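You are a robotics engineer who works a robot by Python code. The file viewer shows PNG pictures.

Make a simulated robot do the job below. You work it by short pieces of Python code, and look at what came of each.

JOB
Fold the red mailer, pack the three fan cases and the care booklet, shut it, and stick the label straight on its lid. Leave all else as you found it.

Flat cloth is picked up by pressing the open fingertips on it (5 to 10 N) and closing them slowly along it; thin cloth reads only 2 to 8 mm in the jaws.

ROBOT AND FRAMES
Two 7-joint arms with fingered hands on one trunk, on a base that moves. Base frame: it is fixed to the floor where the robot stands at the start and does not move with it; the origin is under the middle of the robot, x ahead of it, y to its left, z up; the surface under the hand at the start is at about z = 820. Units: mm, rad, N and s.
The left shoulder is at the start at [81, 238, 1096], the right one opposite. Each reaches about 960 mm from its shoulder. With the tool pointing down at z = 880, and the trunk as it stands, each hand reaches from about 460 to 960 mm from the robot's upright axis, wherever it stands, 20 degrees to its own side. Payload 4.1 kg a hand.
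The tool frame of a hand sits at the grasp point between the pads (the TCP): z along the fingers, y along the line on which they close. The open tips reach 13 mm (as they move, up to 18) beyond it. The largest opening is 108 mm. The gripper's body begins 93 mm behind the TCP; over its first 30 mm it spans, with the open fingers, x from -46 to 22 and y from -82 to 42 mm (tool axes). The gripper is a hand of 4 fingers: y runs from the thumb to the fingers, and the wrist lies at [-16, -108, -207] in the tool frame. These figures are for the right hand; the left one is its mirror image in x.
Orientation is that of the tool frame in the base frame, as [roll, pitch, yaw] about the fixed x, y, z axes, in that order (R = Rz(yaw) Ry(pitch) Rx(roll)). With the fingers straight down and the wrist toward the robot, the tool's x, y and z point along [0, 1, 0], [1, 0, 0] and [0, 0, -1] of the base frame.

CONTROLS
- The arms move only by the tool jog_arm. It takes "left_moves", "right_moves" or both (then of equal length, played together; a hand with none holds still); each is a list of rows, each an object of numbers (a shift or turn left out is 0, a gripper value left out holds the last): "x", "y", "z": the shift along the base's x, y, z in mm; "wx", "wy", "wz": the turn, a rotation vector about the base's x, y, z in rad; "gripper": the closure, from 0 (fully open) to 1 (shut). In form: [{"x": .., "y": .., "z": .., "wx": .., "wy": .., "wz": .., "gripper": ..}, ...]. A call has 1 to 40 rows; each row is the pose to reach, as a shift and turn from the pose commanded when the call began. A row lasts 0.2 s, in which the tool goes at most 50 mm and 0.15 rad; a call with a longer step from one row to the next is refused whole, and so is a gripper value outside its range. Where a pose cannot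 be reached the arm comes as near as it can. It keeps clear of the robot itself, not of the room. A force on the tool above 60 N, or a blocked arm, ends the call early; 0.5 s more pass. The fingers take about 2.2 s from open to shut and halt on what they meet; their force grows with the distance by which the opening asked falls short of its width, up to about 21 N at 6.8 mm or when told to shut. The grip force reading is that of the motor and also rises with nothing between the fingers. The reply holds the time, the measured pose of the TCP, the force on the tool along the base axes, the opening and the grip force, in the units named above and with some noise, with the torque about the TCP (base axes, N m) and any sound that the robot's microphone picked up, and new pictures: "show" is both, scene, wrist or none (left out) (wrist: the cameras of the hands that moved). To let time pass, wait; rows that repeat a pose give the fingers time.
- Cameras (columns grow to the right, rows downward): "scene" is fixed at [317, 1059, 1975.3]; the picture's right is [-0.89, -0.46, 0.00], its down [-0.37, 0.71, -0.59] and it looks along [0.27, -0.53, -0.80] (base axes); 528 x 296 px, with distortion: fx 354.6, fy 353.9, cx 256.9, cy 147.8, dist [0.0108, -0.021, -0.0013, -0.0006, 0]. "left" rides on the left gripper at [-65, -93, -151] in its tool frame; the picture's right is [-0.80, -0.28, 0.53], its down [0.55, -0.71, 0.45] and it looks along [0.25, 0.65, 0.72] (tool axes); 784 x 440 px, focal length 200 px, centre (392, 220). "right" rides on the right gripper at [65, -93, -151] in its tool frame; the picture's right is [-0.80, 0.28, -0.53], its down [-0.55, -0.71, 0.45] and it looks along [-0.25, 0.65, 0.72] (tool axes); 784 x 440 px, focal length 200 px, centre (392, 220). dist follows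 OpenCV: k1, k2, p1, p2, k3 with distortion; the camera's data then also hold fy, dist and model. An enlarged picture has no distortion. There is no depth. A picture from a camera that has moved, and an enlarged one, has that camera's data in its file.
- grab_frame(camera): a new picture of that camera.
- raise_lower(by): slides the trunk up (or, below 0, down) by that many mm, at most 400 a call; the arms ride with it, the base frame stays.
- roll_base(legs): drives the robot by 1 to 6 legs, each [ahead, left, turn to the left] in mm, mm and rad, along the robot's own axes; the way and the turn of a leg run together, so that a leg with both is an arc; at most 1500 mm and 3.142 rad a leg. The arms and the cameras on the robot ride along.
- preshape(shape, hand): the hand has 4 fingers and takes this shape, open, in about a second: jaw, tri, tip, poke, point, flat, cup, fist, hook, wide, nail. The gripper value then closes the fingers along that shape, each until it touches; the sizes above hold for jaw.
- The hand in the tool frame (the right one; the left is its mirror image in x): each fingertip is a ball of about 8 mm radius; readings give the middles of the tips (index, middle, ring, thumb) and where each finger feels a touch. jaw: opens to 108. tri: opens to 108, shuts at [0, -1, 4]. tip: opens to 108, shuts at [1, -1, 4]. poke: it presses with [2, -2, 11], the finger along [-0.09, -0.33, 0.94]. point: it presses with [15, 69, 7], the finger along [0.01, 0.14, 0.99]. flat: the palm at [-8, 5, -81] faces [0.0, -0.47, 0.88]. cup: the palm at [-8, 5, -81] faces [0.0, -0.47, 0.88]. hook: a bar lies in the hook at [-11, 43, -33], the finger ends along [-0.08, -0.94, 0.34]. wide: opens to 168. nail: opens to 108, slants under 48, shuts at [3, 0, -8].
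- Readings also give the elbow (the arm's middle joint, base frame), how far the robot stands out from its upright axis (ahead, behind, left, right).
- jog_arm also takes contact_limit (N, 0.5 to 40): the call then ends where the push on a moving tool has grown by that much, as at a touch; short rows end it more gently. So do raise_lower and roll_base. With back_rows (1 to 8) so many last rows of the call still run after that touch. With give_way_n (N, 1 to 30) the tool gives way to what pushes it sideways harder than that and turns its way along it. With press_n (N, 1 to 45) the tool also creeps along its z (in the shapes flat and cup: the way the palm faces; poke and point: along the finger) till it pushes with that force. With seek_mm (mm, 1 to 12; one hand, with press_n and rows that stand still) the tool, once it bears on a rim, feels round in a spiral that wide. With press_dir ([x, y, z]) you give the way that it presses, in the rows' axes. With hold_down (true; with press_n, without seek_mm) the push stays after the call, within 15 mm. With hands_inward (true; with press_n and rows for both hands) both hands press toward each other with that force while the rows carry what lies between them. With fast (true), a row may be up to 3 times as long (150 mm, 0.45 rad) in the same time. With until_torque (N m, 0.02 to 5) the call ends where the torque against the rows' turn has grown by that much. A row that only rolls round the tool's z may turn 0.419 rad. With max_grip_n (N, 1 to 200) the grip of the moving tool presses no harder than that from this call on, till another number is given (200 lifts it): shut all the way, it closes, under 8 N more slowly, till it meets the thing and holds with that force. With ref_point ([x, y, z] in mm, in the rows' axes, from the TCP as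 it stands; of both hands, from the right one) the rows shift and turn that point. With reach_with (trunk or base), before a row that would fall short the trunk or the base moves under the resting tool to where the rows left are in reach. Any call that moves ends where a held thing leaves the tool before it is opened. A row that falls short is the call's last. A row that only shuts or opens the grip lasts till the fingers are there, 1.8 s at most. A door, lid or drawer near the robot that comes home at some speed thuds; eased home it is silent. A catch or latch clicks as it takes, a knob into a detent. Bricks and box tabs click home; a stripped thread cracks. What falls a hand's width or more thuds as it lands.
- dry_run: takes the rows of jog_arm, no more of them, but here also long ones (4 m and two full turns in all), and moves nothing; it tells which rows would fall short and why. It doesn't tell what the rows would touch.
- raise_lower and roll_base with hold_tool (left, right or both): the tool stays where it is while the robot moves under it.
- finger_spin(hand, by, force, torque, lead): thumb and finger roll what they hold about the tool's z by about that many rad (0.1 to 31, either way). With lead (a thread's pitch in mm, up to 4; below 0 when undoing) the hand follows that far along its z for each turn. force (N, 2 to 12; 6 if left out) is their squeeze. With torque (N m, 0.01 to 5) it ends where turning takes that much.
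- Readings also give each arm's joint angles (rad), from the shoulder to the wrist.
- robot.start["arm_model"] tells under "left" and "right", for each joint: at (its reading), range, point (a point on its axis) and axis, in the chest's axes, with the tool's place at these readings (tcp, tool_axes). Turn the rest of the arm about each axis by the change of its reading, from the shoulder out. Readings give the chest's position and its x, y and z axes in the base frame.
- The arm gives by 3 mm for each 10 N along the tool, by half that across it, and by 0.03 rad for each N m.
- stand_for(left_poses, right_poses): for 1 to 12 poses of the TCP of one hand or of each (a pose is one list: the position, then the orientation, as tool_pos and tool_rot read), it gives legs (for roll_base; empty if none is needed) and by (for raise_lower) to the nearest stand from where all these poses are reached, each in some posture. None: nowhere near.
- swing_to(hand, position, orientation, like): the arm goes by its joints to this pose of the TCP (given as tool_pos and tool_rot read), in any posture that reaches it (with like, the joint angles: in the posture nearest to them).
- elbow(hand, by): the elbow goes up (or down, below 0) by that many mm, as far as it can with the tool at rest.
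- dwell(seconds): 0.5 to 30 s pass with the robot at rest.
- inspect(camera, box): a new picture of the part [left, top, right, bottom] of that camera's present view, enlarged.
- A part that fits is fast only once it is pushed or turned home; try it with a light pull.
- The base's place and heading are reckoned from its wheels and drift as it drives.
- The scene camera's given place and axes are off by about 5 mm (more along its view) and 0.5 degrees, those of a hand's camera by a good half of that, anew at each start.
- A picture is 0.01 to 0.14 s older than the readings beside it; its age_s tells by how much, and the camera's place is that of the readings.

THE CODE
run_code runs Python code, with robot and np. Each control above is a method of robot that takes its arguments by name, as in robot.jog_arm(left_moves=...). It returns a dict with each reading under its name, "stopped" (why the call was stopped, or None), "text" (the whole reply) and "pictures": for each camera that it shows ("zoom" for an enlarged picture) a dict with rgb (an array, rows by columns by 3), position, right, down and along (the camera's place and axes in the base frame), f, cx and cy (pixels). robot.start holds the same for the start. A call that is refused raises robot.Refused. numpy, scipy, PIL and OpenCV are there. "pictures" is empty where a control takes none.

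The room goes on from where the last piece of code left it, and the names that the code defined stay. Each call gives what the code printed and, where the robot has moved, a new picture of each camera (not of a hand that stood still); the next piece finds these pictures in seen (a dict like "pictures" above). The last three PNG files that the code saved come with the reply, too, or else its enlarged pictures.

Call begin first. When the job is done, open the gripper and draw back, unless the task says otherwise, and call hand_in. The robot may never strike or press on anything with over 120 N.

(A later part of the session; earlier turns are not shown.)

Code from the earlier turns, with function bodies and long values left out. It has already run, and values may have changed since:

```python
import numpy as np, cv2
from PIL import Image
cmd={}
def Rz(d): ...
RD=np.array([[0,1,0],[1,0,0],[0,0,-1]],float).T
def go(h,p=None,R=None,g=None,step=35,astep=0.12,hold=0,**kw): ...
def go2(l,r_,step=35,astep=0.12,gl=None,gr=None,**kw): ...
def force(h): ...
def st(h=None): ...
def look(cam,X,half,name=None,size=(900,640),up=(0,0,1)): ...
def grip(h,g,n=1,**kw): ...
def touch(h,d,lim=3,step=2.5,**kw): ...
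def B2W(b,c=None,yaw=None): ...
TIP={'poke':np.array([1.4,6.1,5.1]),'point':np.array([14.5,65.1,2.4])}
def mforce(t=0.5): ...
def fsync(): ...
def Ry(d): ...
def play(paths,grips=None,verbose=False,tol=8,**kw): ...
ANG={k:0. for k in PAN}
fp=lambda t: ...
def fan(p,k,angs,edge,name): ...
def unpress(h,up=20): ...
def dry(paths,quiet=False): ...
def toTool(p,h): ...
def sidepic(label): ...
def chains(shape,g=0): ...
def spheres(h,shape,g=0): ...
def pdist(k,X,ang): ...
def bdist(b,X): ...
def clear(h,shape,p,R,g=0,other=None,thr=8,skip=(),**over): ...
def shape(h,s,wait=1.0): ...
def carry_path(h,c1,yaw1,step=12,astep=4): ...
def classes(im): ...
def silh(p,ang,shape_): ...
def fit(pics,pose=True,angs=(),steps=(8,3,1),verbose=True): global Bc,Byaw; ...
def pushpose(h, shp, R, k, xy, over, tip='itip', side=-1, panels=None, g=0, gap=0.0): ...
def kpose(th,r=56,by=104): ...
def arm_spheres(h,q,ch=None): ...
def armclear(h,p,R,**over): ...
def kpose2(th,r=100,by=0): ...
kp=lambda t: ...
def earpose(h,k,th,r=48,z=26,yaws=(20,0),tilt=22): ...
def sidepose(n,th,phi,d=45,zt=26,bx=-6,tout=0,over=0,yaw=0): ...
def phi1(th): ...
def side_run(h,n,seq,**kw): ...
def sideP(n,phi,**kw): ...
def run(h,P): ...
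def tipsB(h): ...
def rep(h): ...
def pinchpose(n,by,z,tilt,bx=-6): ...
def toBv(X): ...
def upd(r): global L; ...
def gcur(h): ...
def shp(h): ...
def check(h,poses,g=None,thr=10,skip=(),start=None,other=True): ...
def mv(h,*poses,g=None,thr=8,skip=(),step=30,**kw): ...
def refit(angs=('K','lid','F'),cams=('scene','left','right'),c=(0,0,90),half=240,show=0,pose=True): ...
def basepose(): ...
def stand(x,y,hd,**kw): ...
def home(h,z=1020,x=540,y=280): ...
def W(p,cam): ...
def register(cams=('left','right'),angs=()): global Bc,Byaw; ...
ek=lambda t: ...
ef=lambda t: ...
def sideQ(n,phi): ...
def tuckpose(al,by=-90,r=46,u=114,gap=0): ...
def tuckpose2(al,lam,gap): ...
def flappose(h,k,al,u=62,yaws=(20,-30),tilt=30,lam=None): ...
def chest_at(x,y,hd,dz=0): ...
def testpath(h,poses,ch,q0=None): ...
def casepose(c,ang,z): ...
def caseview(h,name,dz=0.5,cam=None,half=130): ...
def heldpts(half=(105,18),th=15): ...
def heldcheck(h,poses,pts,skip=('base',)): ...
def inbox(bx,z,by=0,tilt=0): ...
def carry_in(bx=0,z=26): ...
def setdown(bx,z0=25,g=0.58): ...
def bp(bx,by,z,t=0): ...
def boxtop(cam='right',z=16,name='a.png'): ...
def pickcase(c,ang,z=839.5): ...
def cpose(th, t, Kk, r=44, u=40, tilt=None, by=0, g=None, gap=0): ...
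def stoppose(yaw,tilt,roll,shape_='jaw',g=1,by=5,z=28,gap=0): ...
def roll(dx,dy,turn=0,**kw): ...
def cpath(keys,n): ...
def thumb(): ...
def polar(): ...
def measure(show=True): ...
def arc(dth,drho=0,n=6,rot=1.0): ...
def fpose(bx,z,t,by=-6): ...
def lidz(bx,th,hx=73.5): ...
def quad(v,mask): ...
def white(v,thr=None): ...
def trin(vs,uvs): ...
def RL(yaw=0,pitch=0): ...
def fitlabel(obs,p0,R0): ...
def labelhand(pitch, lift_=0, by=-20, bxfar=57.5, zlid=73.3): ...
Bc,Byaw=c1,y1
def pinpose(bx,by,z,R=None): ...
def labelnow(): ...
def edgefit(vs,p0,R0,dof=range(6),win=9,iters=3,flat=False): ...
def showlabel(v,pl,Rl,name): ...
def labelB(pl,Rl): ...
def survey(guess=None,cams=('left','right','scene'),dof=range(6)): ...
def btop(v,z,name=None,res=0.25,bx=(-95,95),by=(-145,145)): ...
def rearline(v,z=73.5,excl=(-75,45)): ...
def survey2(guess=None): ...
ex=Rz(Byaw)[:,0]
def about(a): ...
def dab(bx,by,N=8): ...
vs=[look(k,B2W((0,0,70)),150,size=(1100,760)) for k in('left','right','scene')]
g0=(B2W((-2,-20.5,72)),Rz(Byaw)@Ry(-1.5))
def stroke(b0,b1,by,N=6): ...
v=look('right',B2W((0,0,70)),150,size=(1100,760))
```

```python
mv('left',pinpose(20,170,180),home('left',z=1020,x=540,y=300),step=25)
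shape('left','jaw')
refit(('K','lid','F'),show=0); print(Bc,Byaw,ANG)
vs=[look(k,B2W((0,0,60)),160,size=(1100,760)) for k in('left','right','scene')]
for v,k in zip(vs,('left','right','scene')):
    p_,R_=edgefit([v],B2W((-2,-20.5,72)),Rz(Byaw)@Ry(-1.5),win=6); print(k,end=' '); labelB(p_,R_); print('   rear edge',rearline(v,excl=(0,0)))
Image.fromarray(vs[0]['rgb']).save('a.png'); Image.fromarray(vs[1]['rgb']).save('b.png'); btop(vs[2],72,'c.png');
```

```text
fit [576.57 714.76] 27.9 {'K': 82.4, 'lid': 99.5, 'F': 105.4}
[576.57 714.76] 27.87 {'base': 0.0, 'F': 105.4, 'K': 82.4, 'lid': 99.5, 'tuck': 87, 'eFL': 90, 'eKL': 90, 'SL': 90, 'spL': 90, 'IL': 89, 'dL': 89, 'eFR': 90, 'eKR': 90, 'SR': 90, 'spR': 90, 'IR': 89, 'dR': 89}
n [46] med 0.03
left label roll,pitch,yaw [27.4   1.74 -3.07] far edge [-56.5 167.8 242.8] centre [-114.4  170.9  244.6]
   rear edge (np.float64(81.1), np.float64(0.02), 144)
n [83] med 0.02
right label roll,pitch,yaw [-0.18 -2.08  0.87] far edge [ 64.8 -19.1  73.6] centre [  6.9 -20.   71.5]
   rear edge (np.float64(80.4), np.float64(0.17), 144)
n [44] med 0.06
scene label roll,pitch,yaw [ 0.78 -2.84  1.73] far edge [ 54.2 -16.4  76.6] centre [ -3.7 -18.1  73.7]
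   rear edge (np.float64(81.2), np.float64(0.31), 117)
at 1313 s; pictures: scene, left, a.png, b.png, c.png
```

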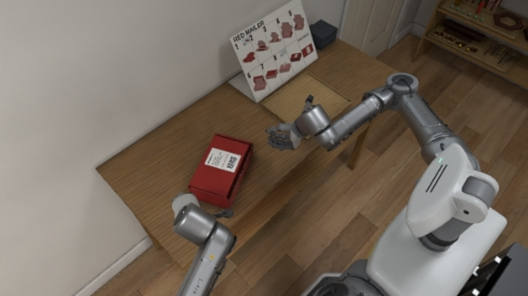

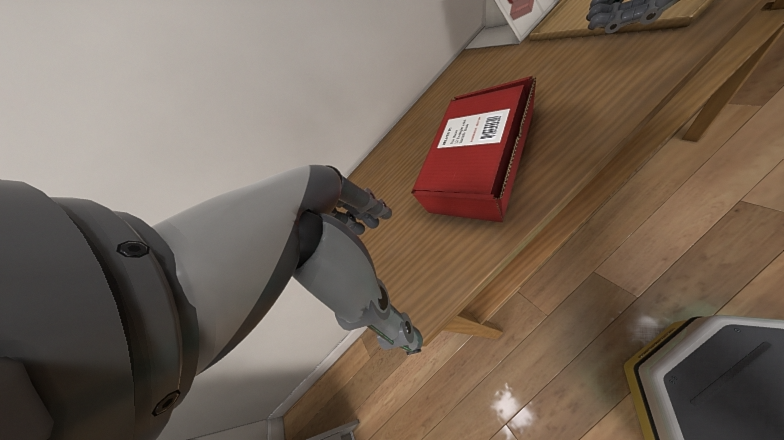

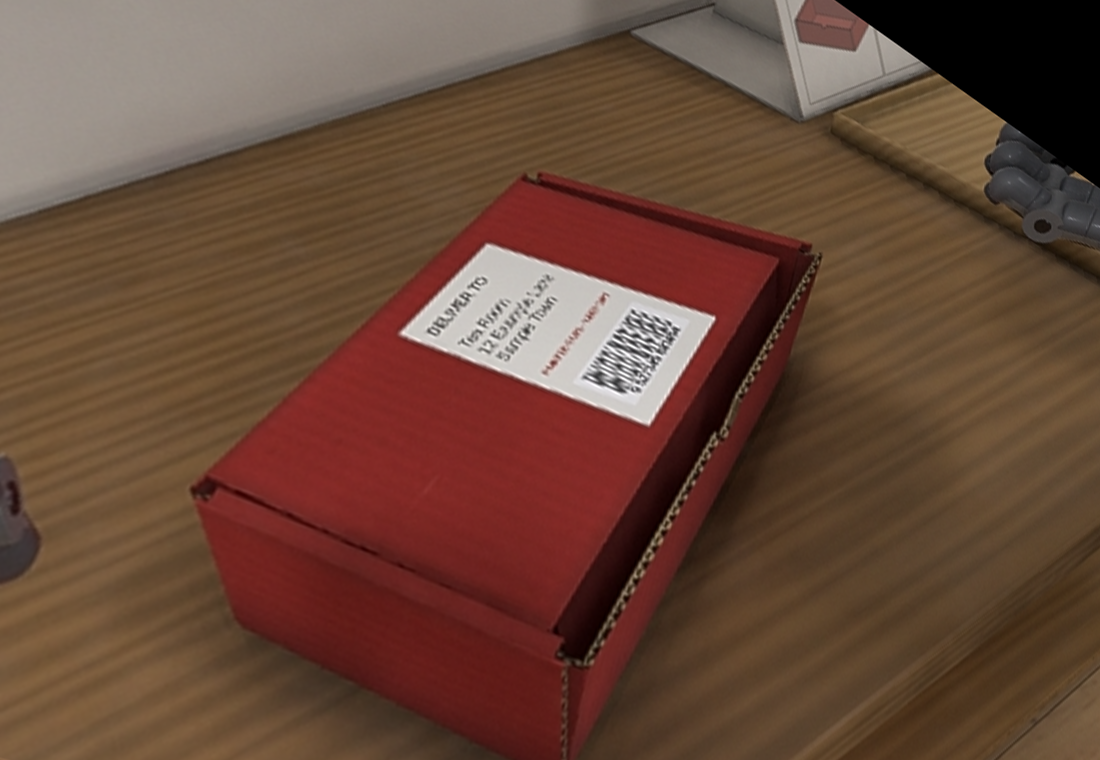

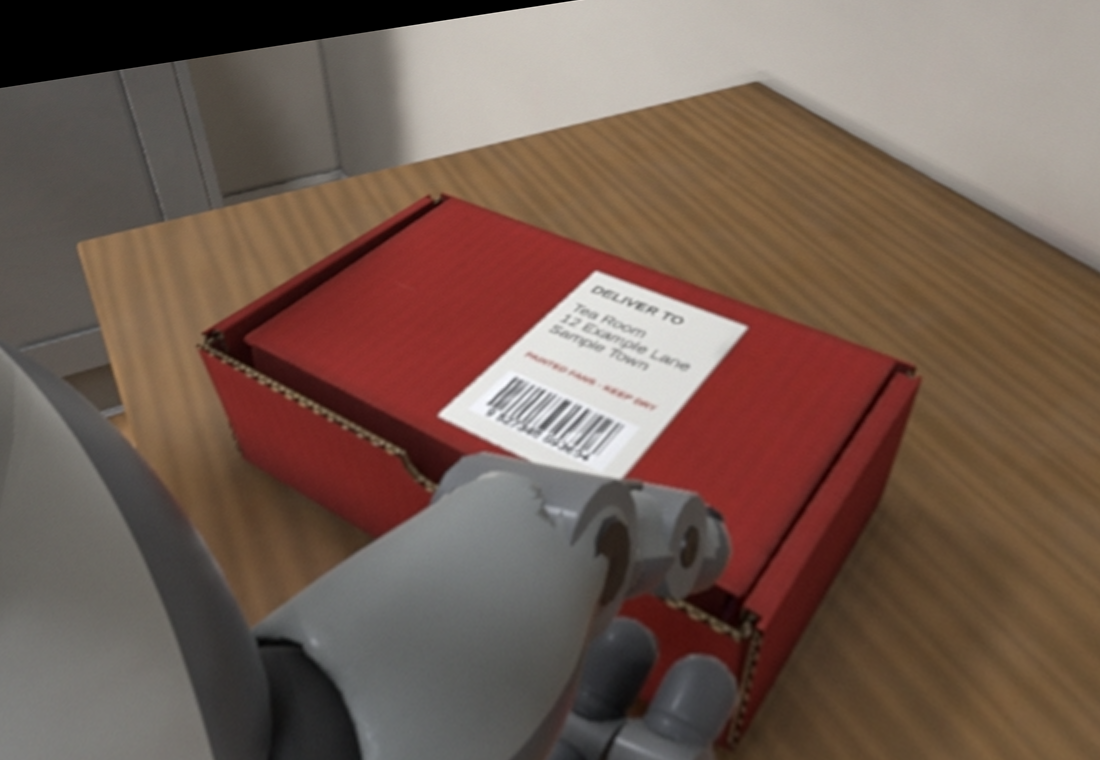

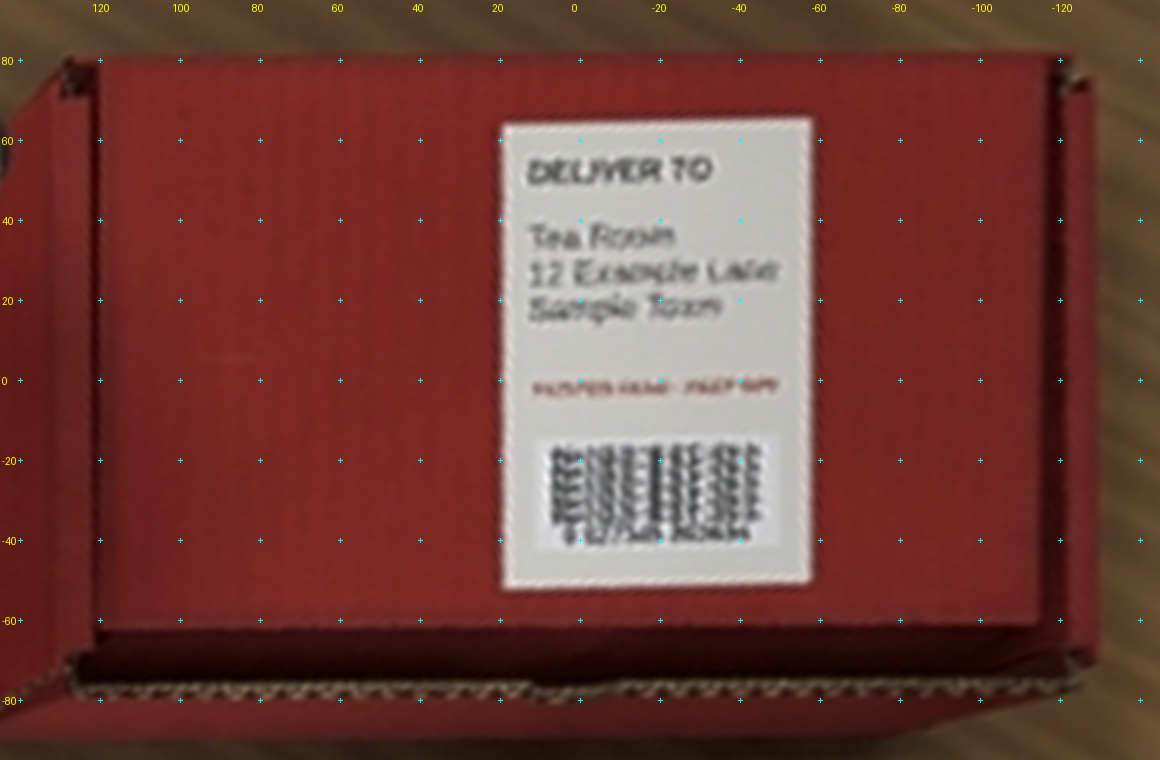

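```python
ANG.update(F=87.4,K=82.5,lid=99.5,tuck=80)
refit(('K',))
Ph=[(np.array([540,430,1010.]),Ry(-70)@Rz(170)@RD)]+[(np.array([x,400,z]),Ry(-b)@Rz(a)@RD) for a,b,x,z in ((130,40,520,1020),(100,10,490,1020),(50,0,460,1020))]
mv('right',*Ph,step=30)
shape('right','point'); shape('left','point')
ex=Rz(Byaw)[:,0]; ey=Rz(Byaw)[:,1]
Rf=Rz(Byaw+25)@Ry(-15)@RD
def frontpose(d,z=38): return B2W((-74-9.5-d,0,z))-Rf@TIP['point'],Rf
print(clear('right','point',*frontpose(0),0,thr=12))
SP=stoppose(-95,20,-22,'point',0,by=0,z=58); print(SP[2:])
mv('right',(frontpose(35,110)[0]-ey*80,Rf),frontpose(30),frontpose(8),thr=5)
mv('left',([530,1030,990],Rz(-55)@RD),(SP[0]+ex*25+ey*150+[0,0,50],SP[1]),(SP[0]+ex*25,SP[1]),(SP[0]+ex*8,SP[1]),thr=6)
go('left',hold=2); print(tipsB('left')[0],tipsB('right')[0])
look('left',B2W((60,60,50)),110,'a.png'); look('scene',B2W((0,0,60)),170,'b.png')
```

```text
fit [576.57 714.76] 27.9 {'K': 82.5}
{'F': ('itip', -0.3), 'tuck': ('itip', 10.8)}
('i2', array([89., -0., 58.]), 3.1, 51.1, -0.1)
dry: left hand would fall short: row 3, 4 (row 3: the arm is stretched; short by 120.0 mm and 0.0 rad; the last pose is in reach with the trunk moved by -100.0 mm; with reach_with the robot looks for a place from which the rows are in reach)
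Traceback (most recent call last):
  File "code186", line 12, in <module>
    mv('left',([530,1030,990],Rz(-55)@RD),(SP[0]+ex*25+ey*150+[0,0,50],SP[1]),(SP[0]+ex*25,SP[1]),(SP[0]+ex*8,SP[1]),thr=6)
    ~~^^^^^^^^^^^^^^^^^^^^^^^^^^^^^^^^^^^^^^^^^^^^^^^^^^^^^^^^^^^^^^^^^^^^^^^^^^^^^^^^^^^^^^^^^^^^^^^^^^^^^^^^^^^^^^^^^^^^^
  File "code78", line 21, in mv
    if not dry({h:poses},quiet=True): raise Halt('dry')
                                      ^^^^^^^^^^^^^^^^^
Halt: dry
at 1329 s; pictures: scene, right, left, 2464_zoom.png, 2467_zoom.png, 2470_zoom.png
```

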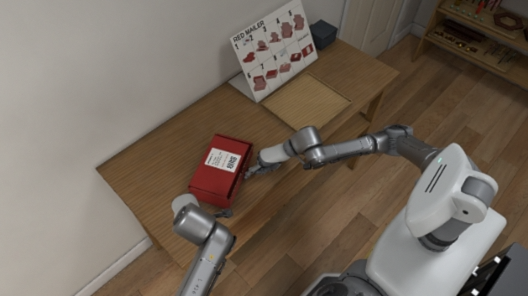

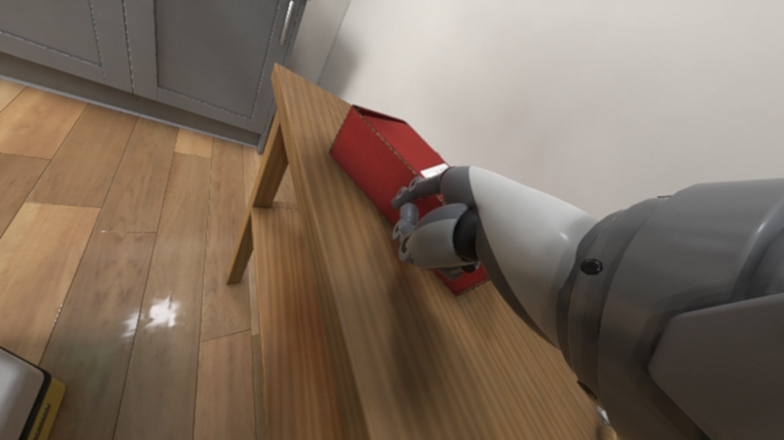

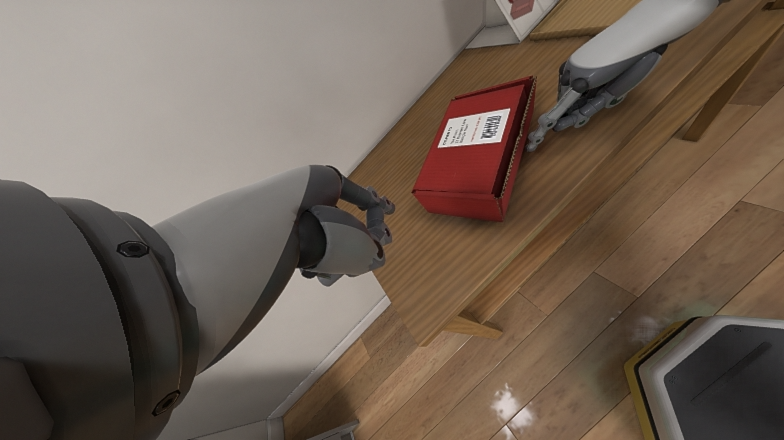

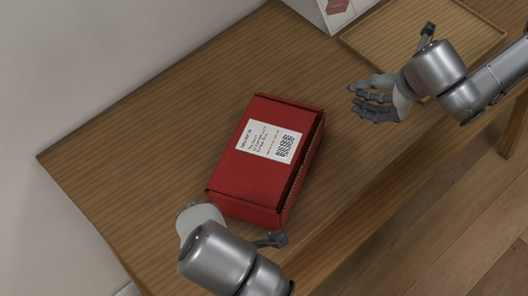

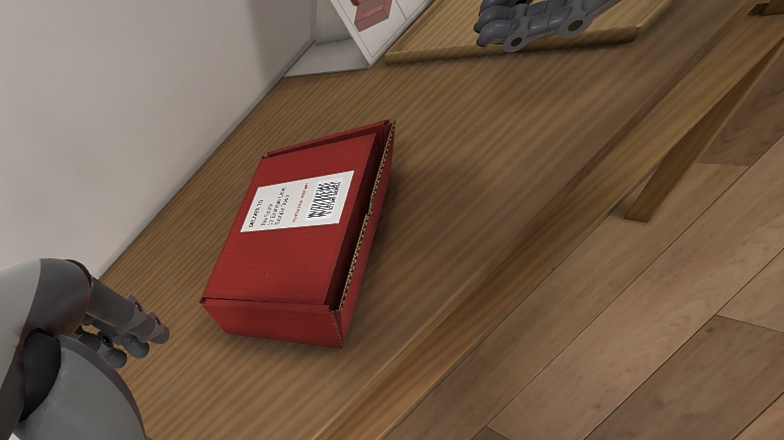

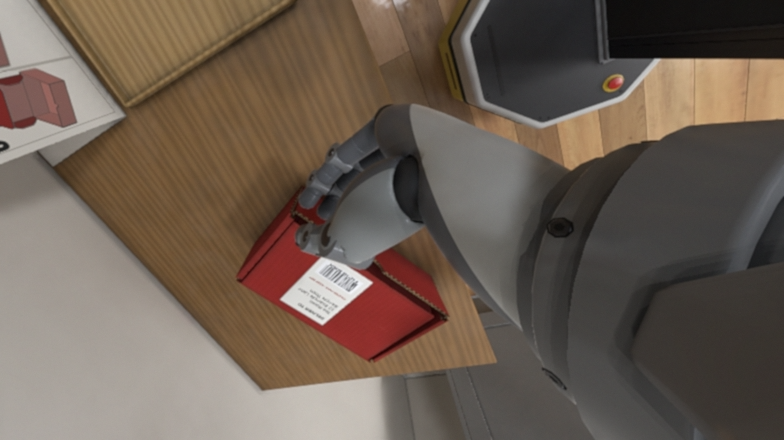

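```python
for yw,tl,rl in [(-90,15,-10),(-80,15,-15),(-70,15,-15),(-70,10,-25),(-90,10,-18)]:
    S_=stoppose(yw,tl,rl,'point',0,by=0,z=56)
    print((yw,tl,rl),S_[2:],dry({'left':[(np.array([520,1000,1000.]),Rz(-45)@RD),(S_[0]+ex*20+ey*60+[0,0,60],S_[1]),(S_[0]+ex*15,S_[1]),(S_[0]-ex*15,S_[1])]},quiet=True))
```

```text
(-90, 15, -10) ('i1', array([91., -0., 71.]), -0.1, 49.1, -0.1) True
(-80, 15, -15) ('t1', array([94., -0., 75.]), -0.1, 49.1, 1.4) True
(-70, 15, -15) ('t1', array([94., -0., 78.]), -0.1, 49.1, 0.1) True
(-70, 10, -25) ('t1', array([93.,  0., 76.]), -0.1, 49.1, 1.2) True
(-90, 10, -18) ('i2', array([88.,  0., 56.]), 1.7, 49.1, -0.1) True
at 1329 s; pictures: scene
```

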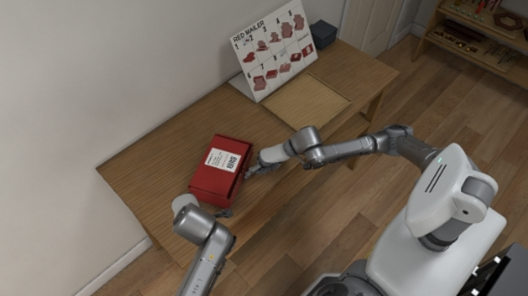

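```python
S_=stoppose(-90,10,-18,'point',0,by=0,z=56)
mv('left',(np.array([520,1000,1000.]),Rz(-45)@RD),(S_[0]+ex*20+ey*60+[0,0,60],S_[1]),(S_[0]+ex*15,S_[1]),(S_[0]+ex*6,S_[1]),thr=4)
go('right',*frontpose(0),step=2,hold=1)
for d in (0,-4,-8,-11):
    go('left',S_[0]+ex*d,step=1.5,hold=2); f=mforce(0.5)
    refit(('K',),cams=('scene','left','right'),c=(0,0,50),half=200); print(d,(Rz(-Byaw)@f['left']).round(1),(Rz(-Byaw)@f['right']).round(1))
    if ANG['K']>89 or np.linalg.norm(f['left'])>6: break
btop(look('scene',B2W((0,0,60)),160,size=(1100,760)),72,'a.png'); look('left',B2W((0,60,60)),130,'b.png')
```

```text
fit [578.97 718.36] 27.5 {'K': 83.5}
0 [ 0.1 -0.   0. ] [-0.9  0.1 -0.1]
fit [578.97 716.56] 26.7 {'K': 84.7}
-4 [ 2.1 -0.1  0.3] [-1.7  0.1 -0.6]
fit [578.97 716.16] 27.0 {'K': 87.7}
-8 [ 2.9 -1.2  0.8] [-2.   0.2 -0.1]
fit [576.57 716.16] 27.4 {'K': 87.3}
-11 [ 3.5 -0.1  1.6] [-2.8 -0.3  0.1]
at 1344 s; pictures: scene, right, left, a.png, b.png
```

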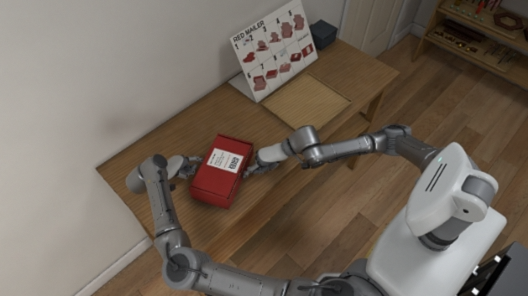

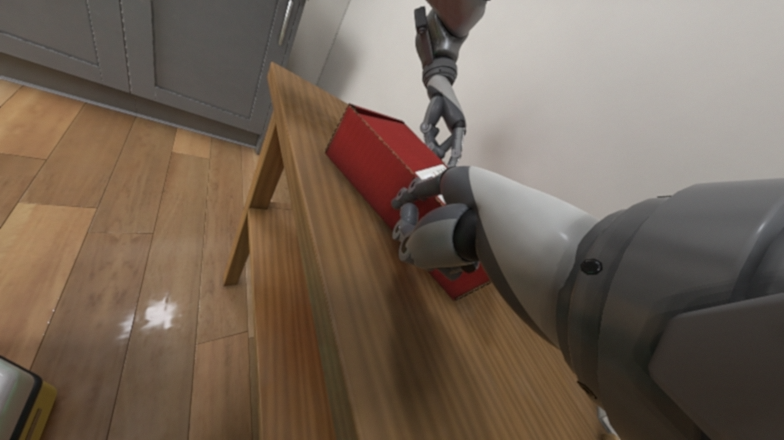

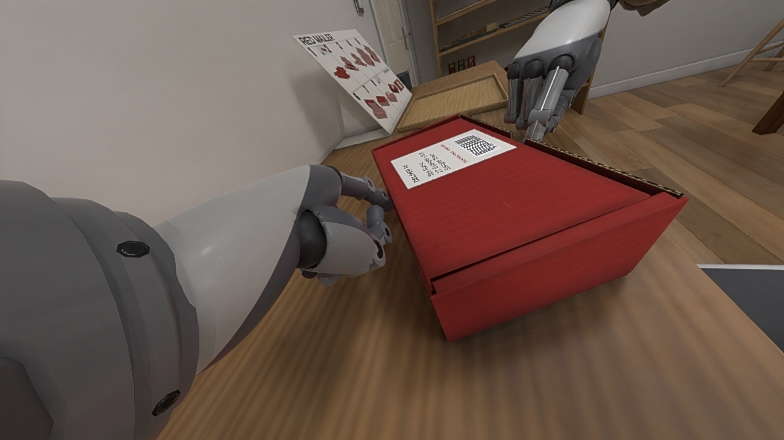

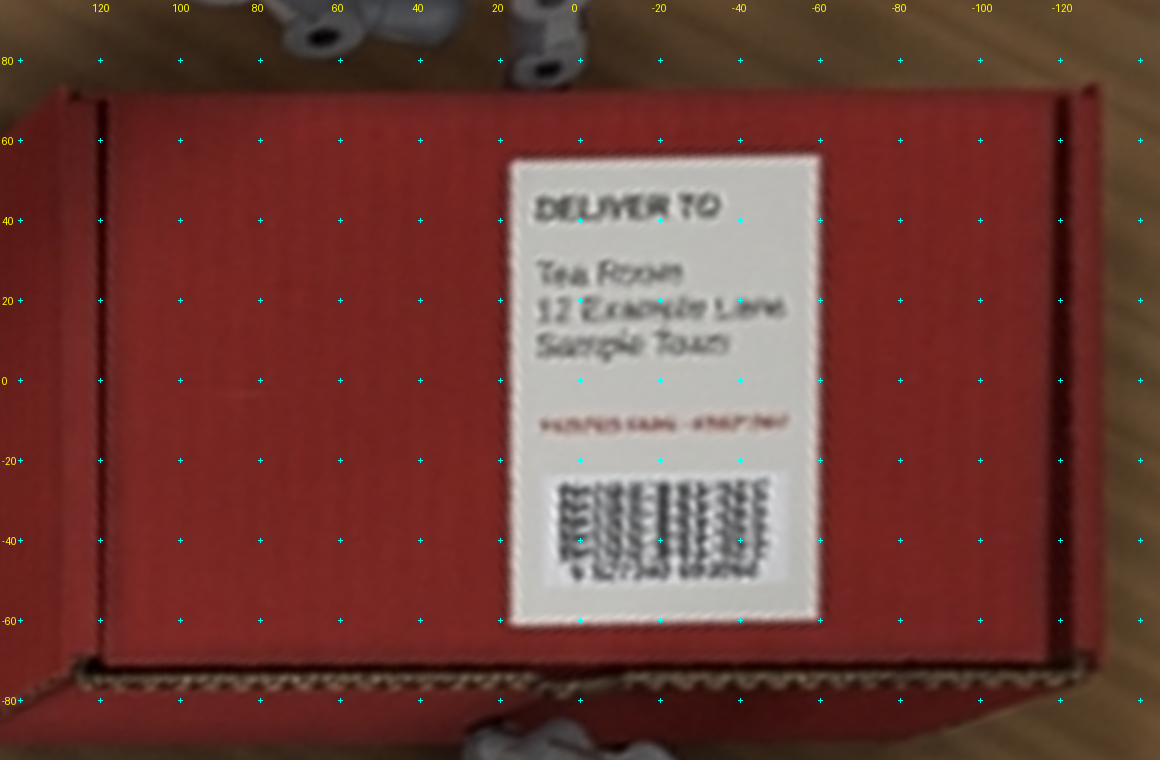

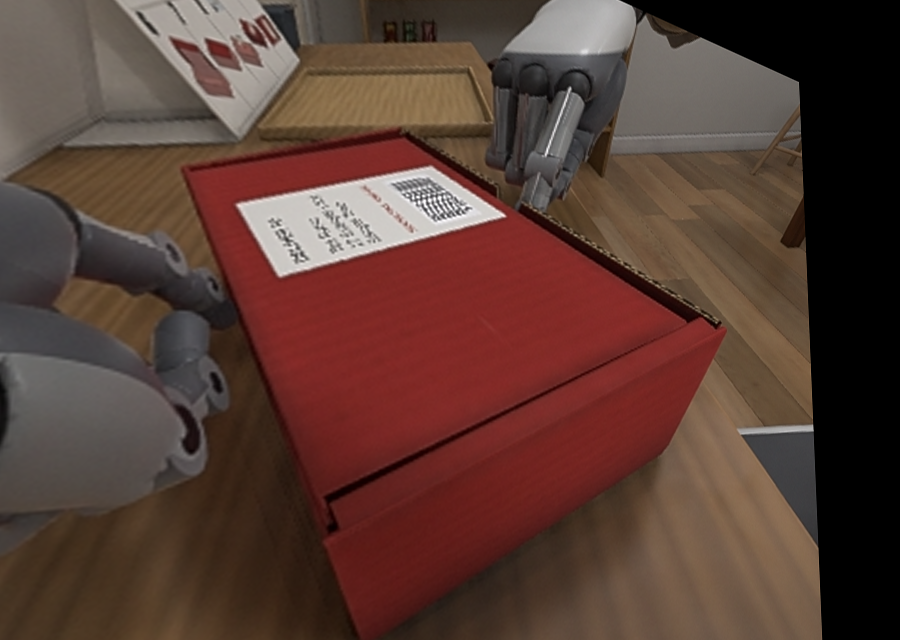

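```python
ANG.update(K=90,lid=92,tuck=87)
pl_,Rl_=cmd['left']; pr_,Rr_=cmd['right']
go2((pl_+ex*6,None),(pr_-ex*4,None),step=1.5); go2((pl_+ex*30,None),(pr_-ex*25,None),step=8)
mv('left',(pl_+ex*30+ey*80+[0,0,90],Rl_),home('left',z=1020,x=540,y=320),step=25)
mv('right',(pr_-ex*25-ey*80+[0,0,110],Rr_),home('right',z=1020,x=540,y=280),step=25)
shape('left','jaw'); shape('right','jaw')
grip('right',0,2,max_grip_n=200); grip('left',0,2,max_grip_n=200)
upd(robot.dwell(seconds=10)); st('left'); st('right')
refit(('K',),c=(0,0,50),half=200)
vs=[look(k,B2W((0,0,60)),160,size=(1100,760)) for k in('left','right','scene')]
for v,k in zip(vs,('left','right','scene')):
    p_,R_=edgefit([v],B2W((-2,-20.5,72)),Rz(Byaw)@Ry(-1.5),win=6); print(k,end=' '); labelB(p_,R_); print('   rear edge',rearline(v,excl=(0,0)))
Image.fromarray(vs[0]['rgb']).save('a.png'); Image.fromarray(vs[1]['rgb']).save('b.png'); btop(vs[2],72,'c.png');
```

```text
left t 1370.5 pos [ 411.6  959.8 1021.6] y [ 0.97 -0.26  0.  ] z [ 0. -0. -1.] F [-0.3  0.  -0.9] gap 104.8 gf 0.1 stop None
right t 1370.5 pos [ 411.9  360.  1020.2] y [0.97 0.26 0.  ] z [ 0. -0. -1.] F [-0.2  0.3  0.4] gap 105.7 gf 0.0 stop None
fit [577.57 716.16] 27.4 {'K': 90.0}
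n [96] med 0.04
left label roll,pitch,yaw [-0.08 -1.83  0.65] far edge [ 56.2 -24.2  71.4] centre [ -1.8 -24.9  69.5]
   rear edge (np.float64(71.3), np.float64(-0.15), 144)
n [96] med 0.03
right label roll,pitch,yaw [-0.05 -2.11  0.51] far edge [ 57.9 -20.1  73.5] centre [ -0.1 -20.6  71.4]
   rear edge (np.float64(72.7), np.float64(-0.34), 144)
n [96] med 0.06
scene label roll,pitch,yaw [-0.12 -1.79  0.96] far edge [ 56.8 -24.5  65.3] centre [ -1.2 -25.5  63.5]
   rear edge (np.float64(70.7), np.float64(0.08), 94)
at 1370 s; pictures: scene, right, left, a.png, b.png, c.png
```

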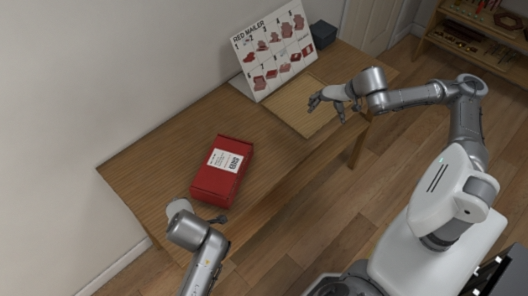

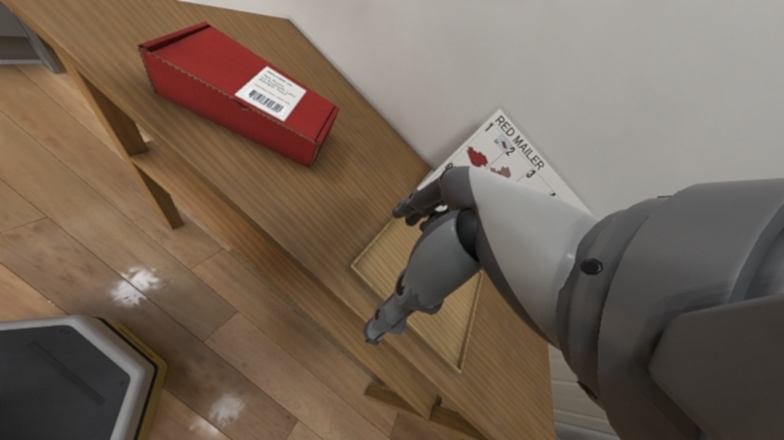

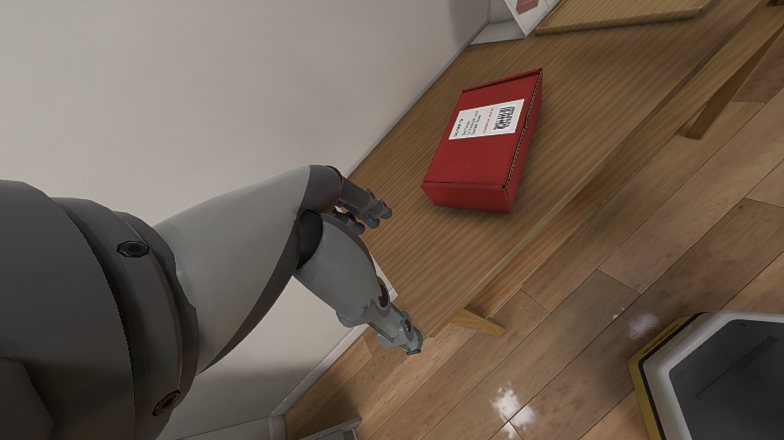

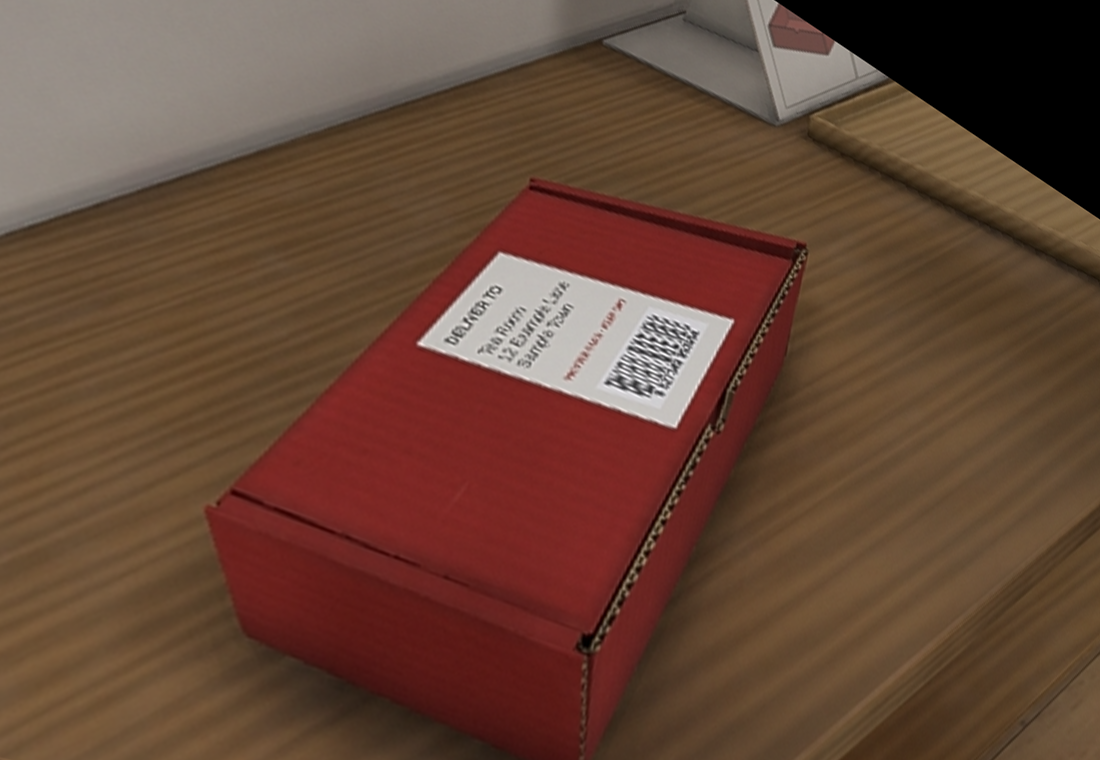

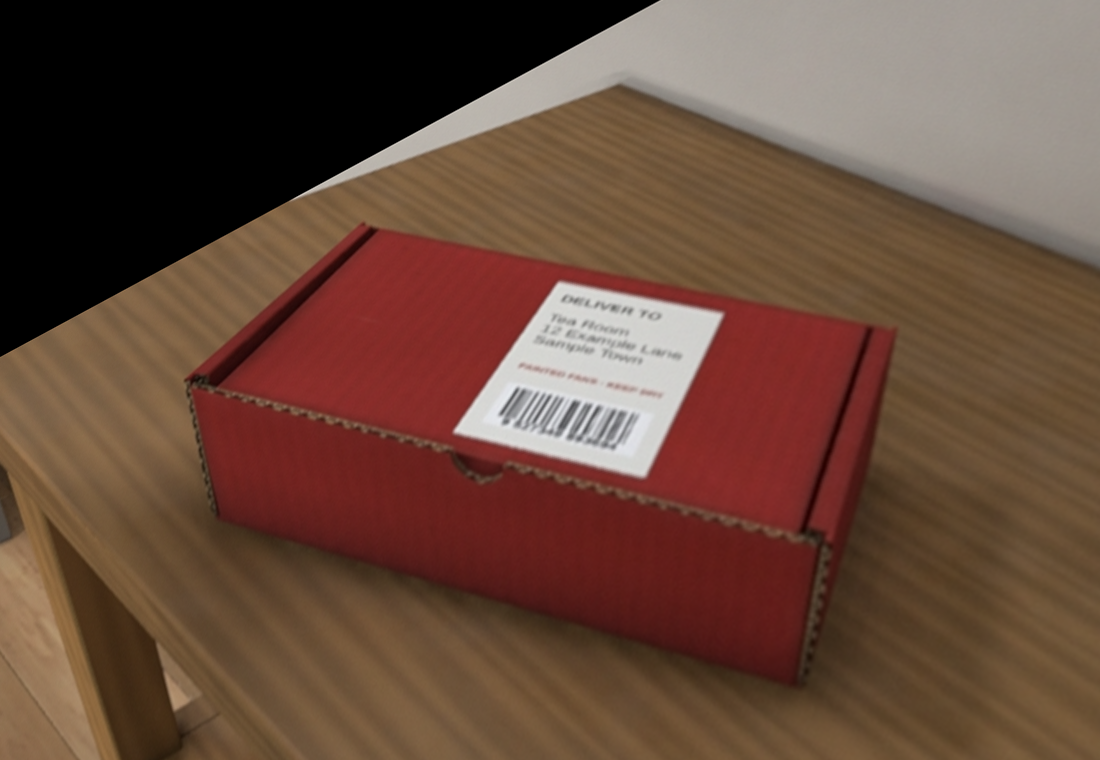

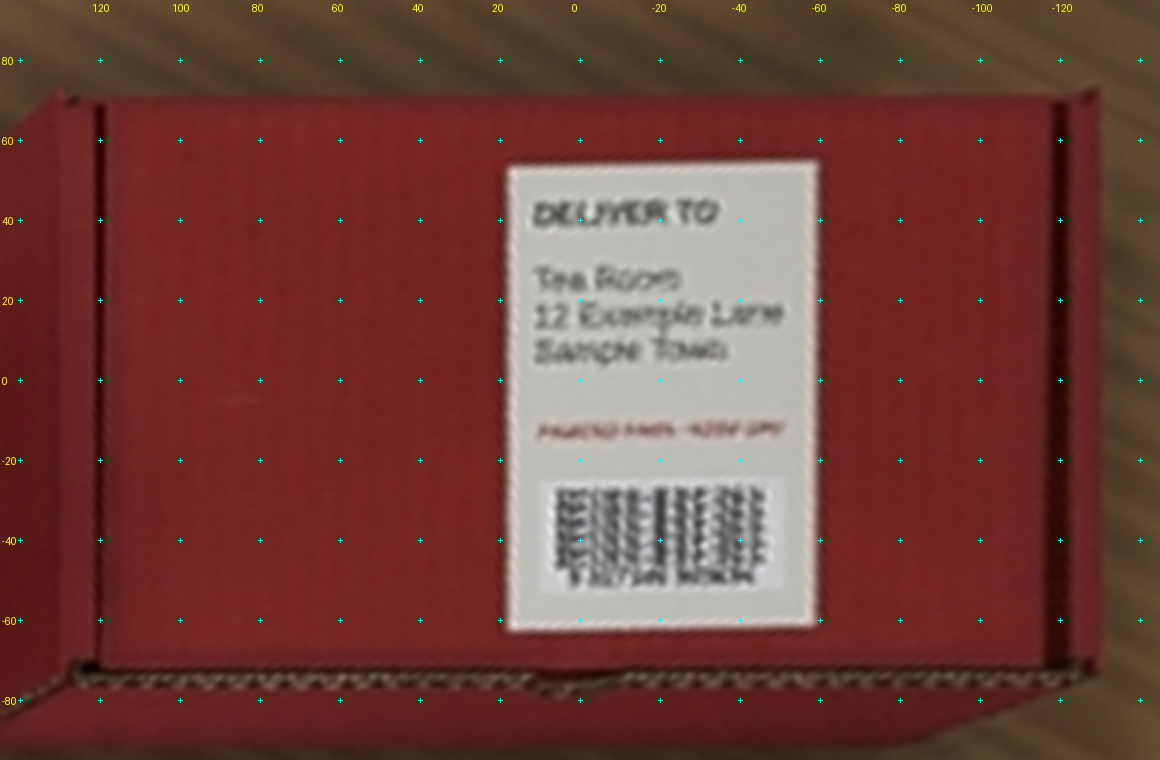

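```python
mv('right',(np.array([400,300,1020.]),Rz(30)@RD),step=25)
a=robot.start['pictures']['scene']['rgb']; b=robot.grab_frame(camera='scene')['pictures']['scene']['rgb']
im=np.vstack([a[:260,60:420],b[:260,60:420]]); Image.fromarray(cv2.resize(np.hstack([a[:260,60:420],b[:260,60:420]]),None,fx=2,fy=2,interpolation=cv2.INTER_CUBIC)).save('a.png')
look('scene',B2W((0,0,60)),160,'b.png'); st('left'); st('right')
```

```text
left t 1371.5 pos [ 411.4  959.6 1021.7] y [ 0.97 -0.26  0.  ] z [ 0. -0. -1.] F [ 0.5  0.4 -0.9] gap 104.8 gf 0.0 stop None
right t 1371.5 pos [ 401.7  300.8 1019.4] y [0.87 0.5  0.  ] z [-0.  0. -1.] F [-0.6  0.3  0.4] gap 105.7 gf 0.0 stop None
at 1371 s; pictures: scene, right, a.png, b.png
```

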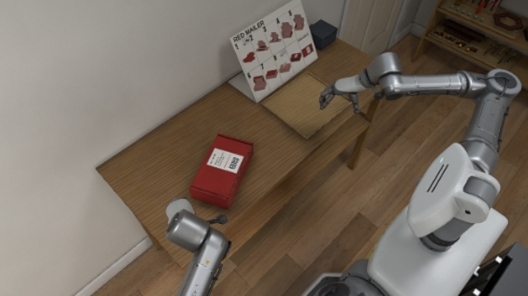

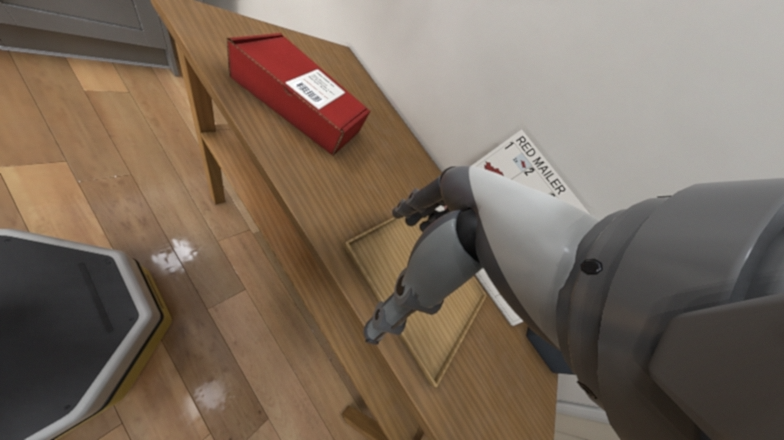

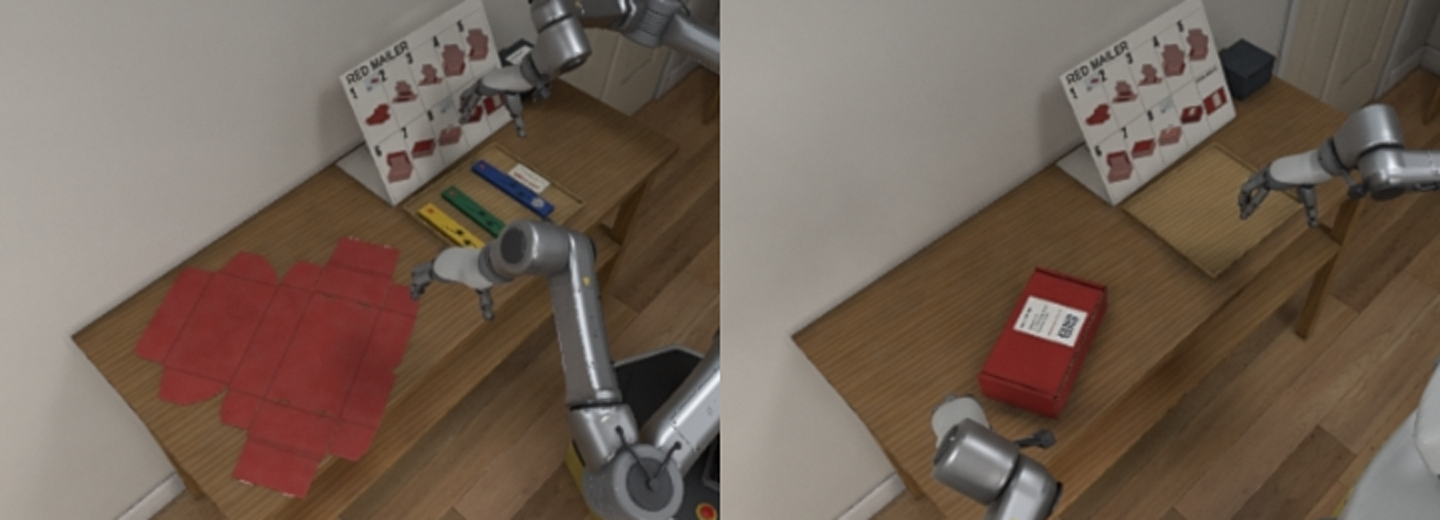

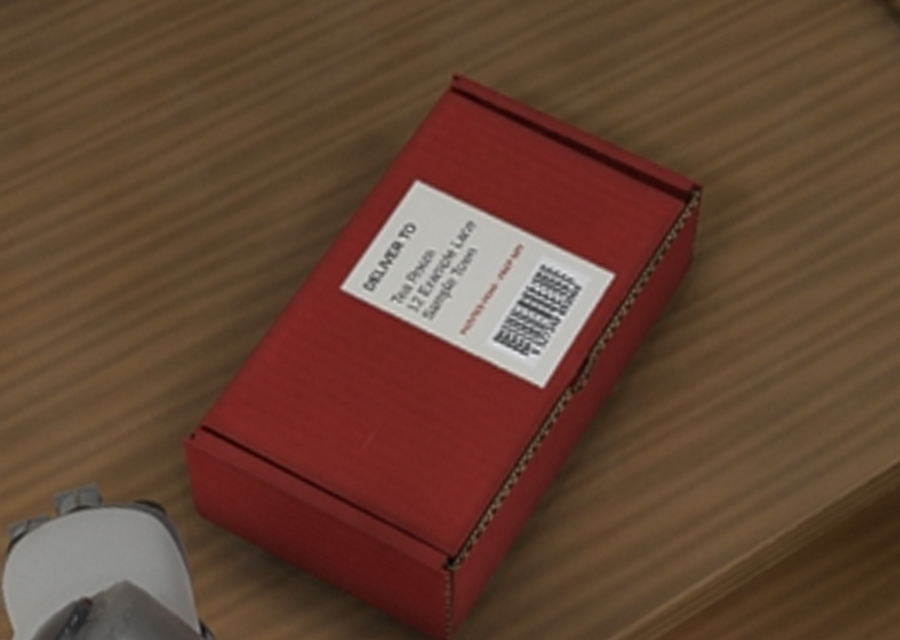

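Request:
hand_in()

```text
Handed in.
```

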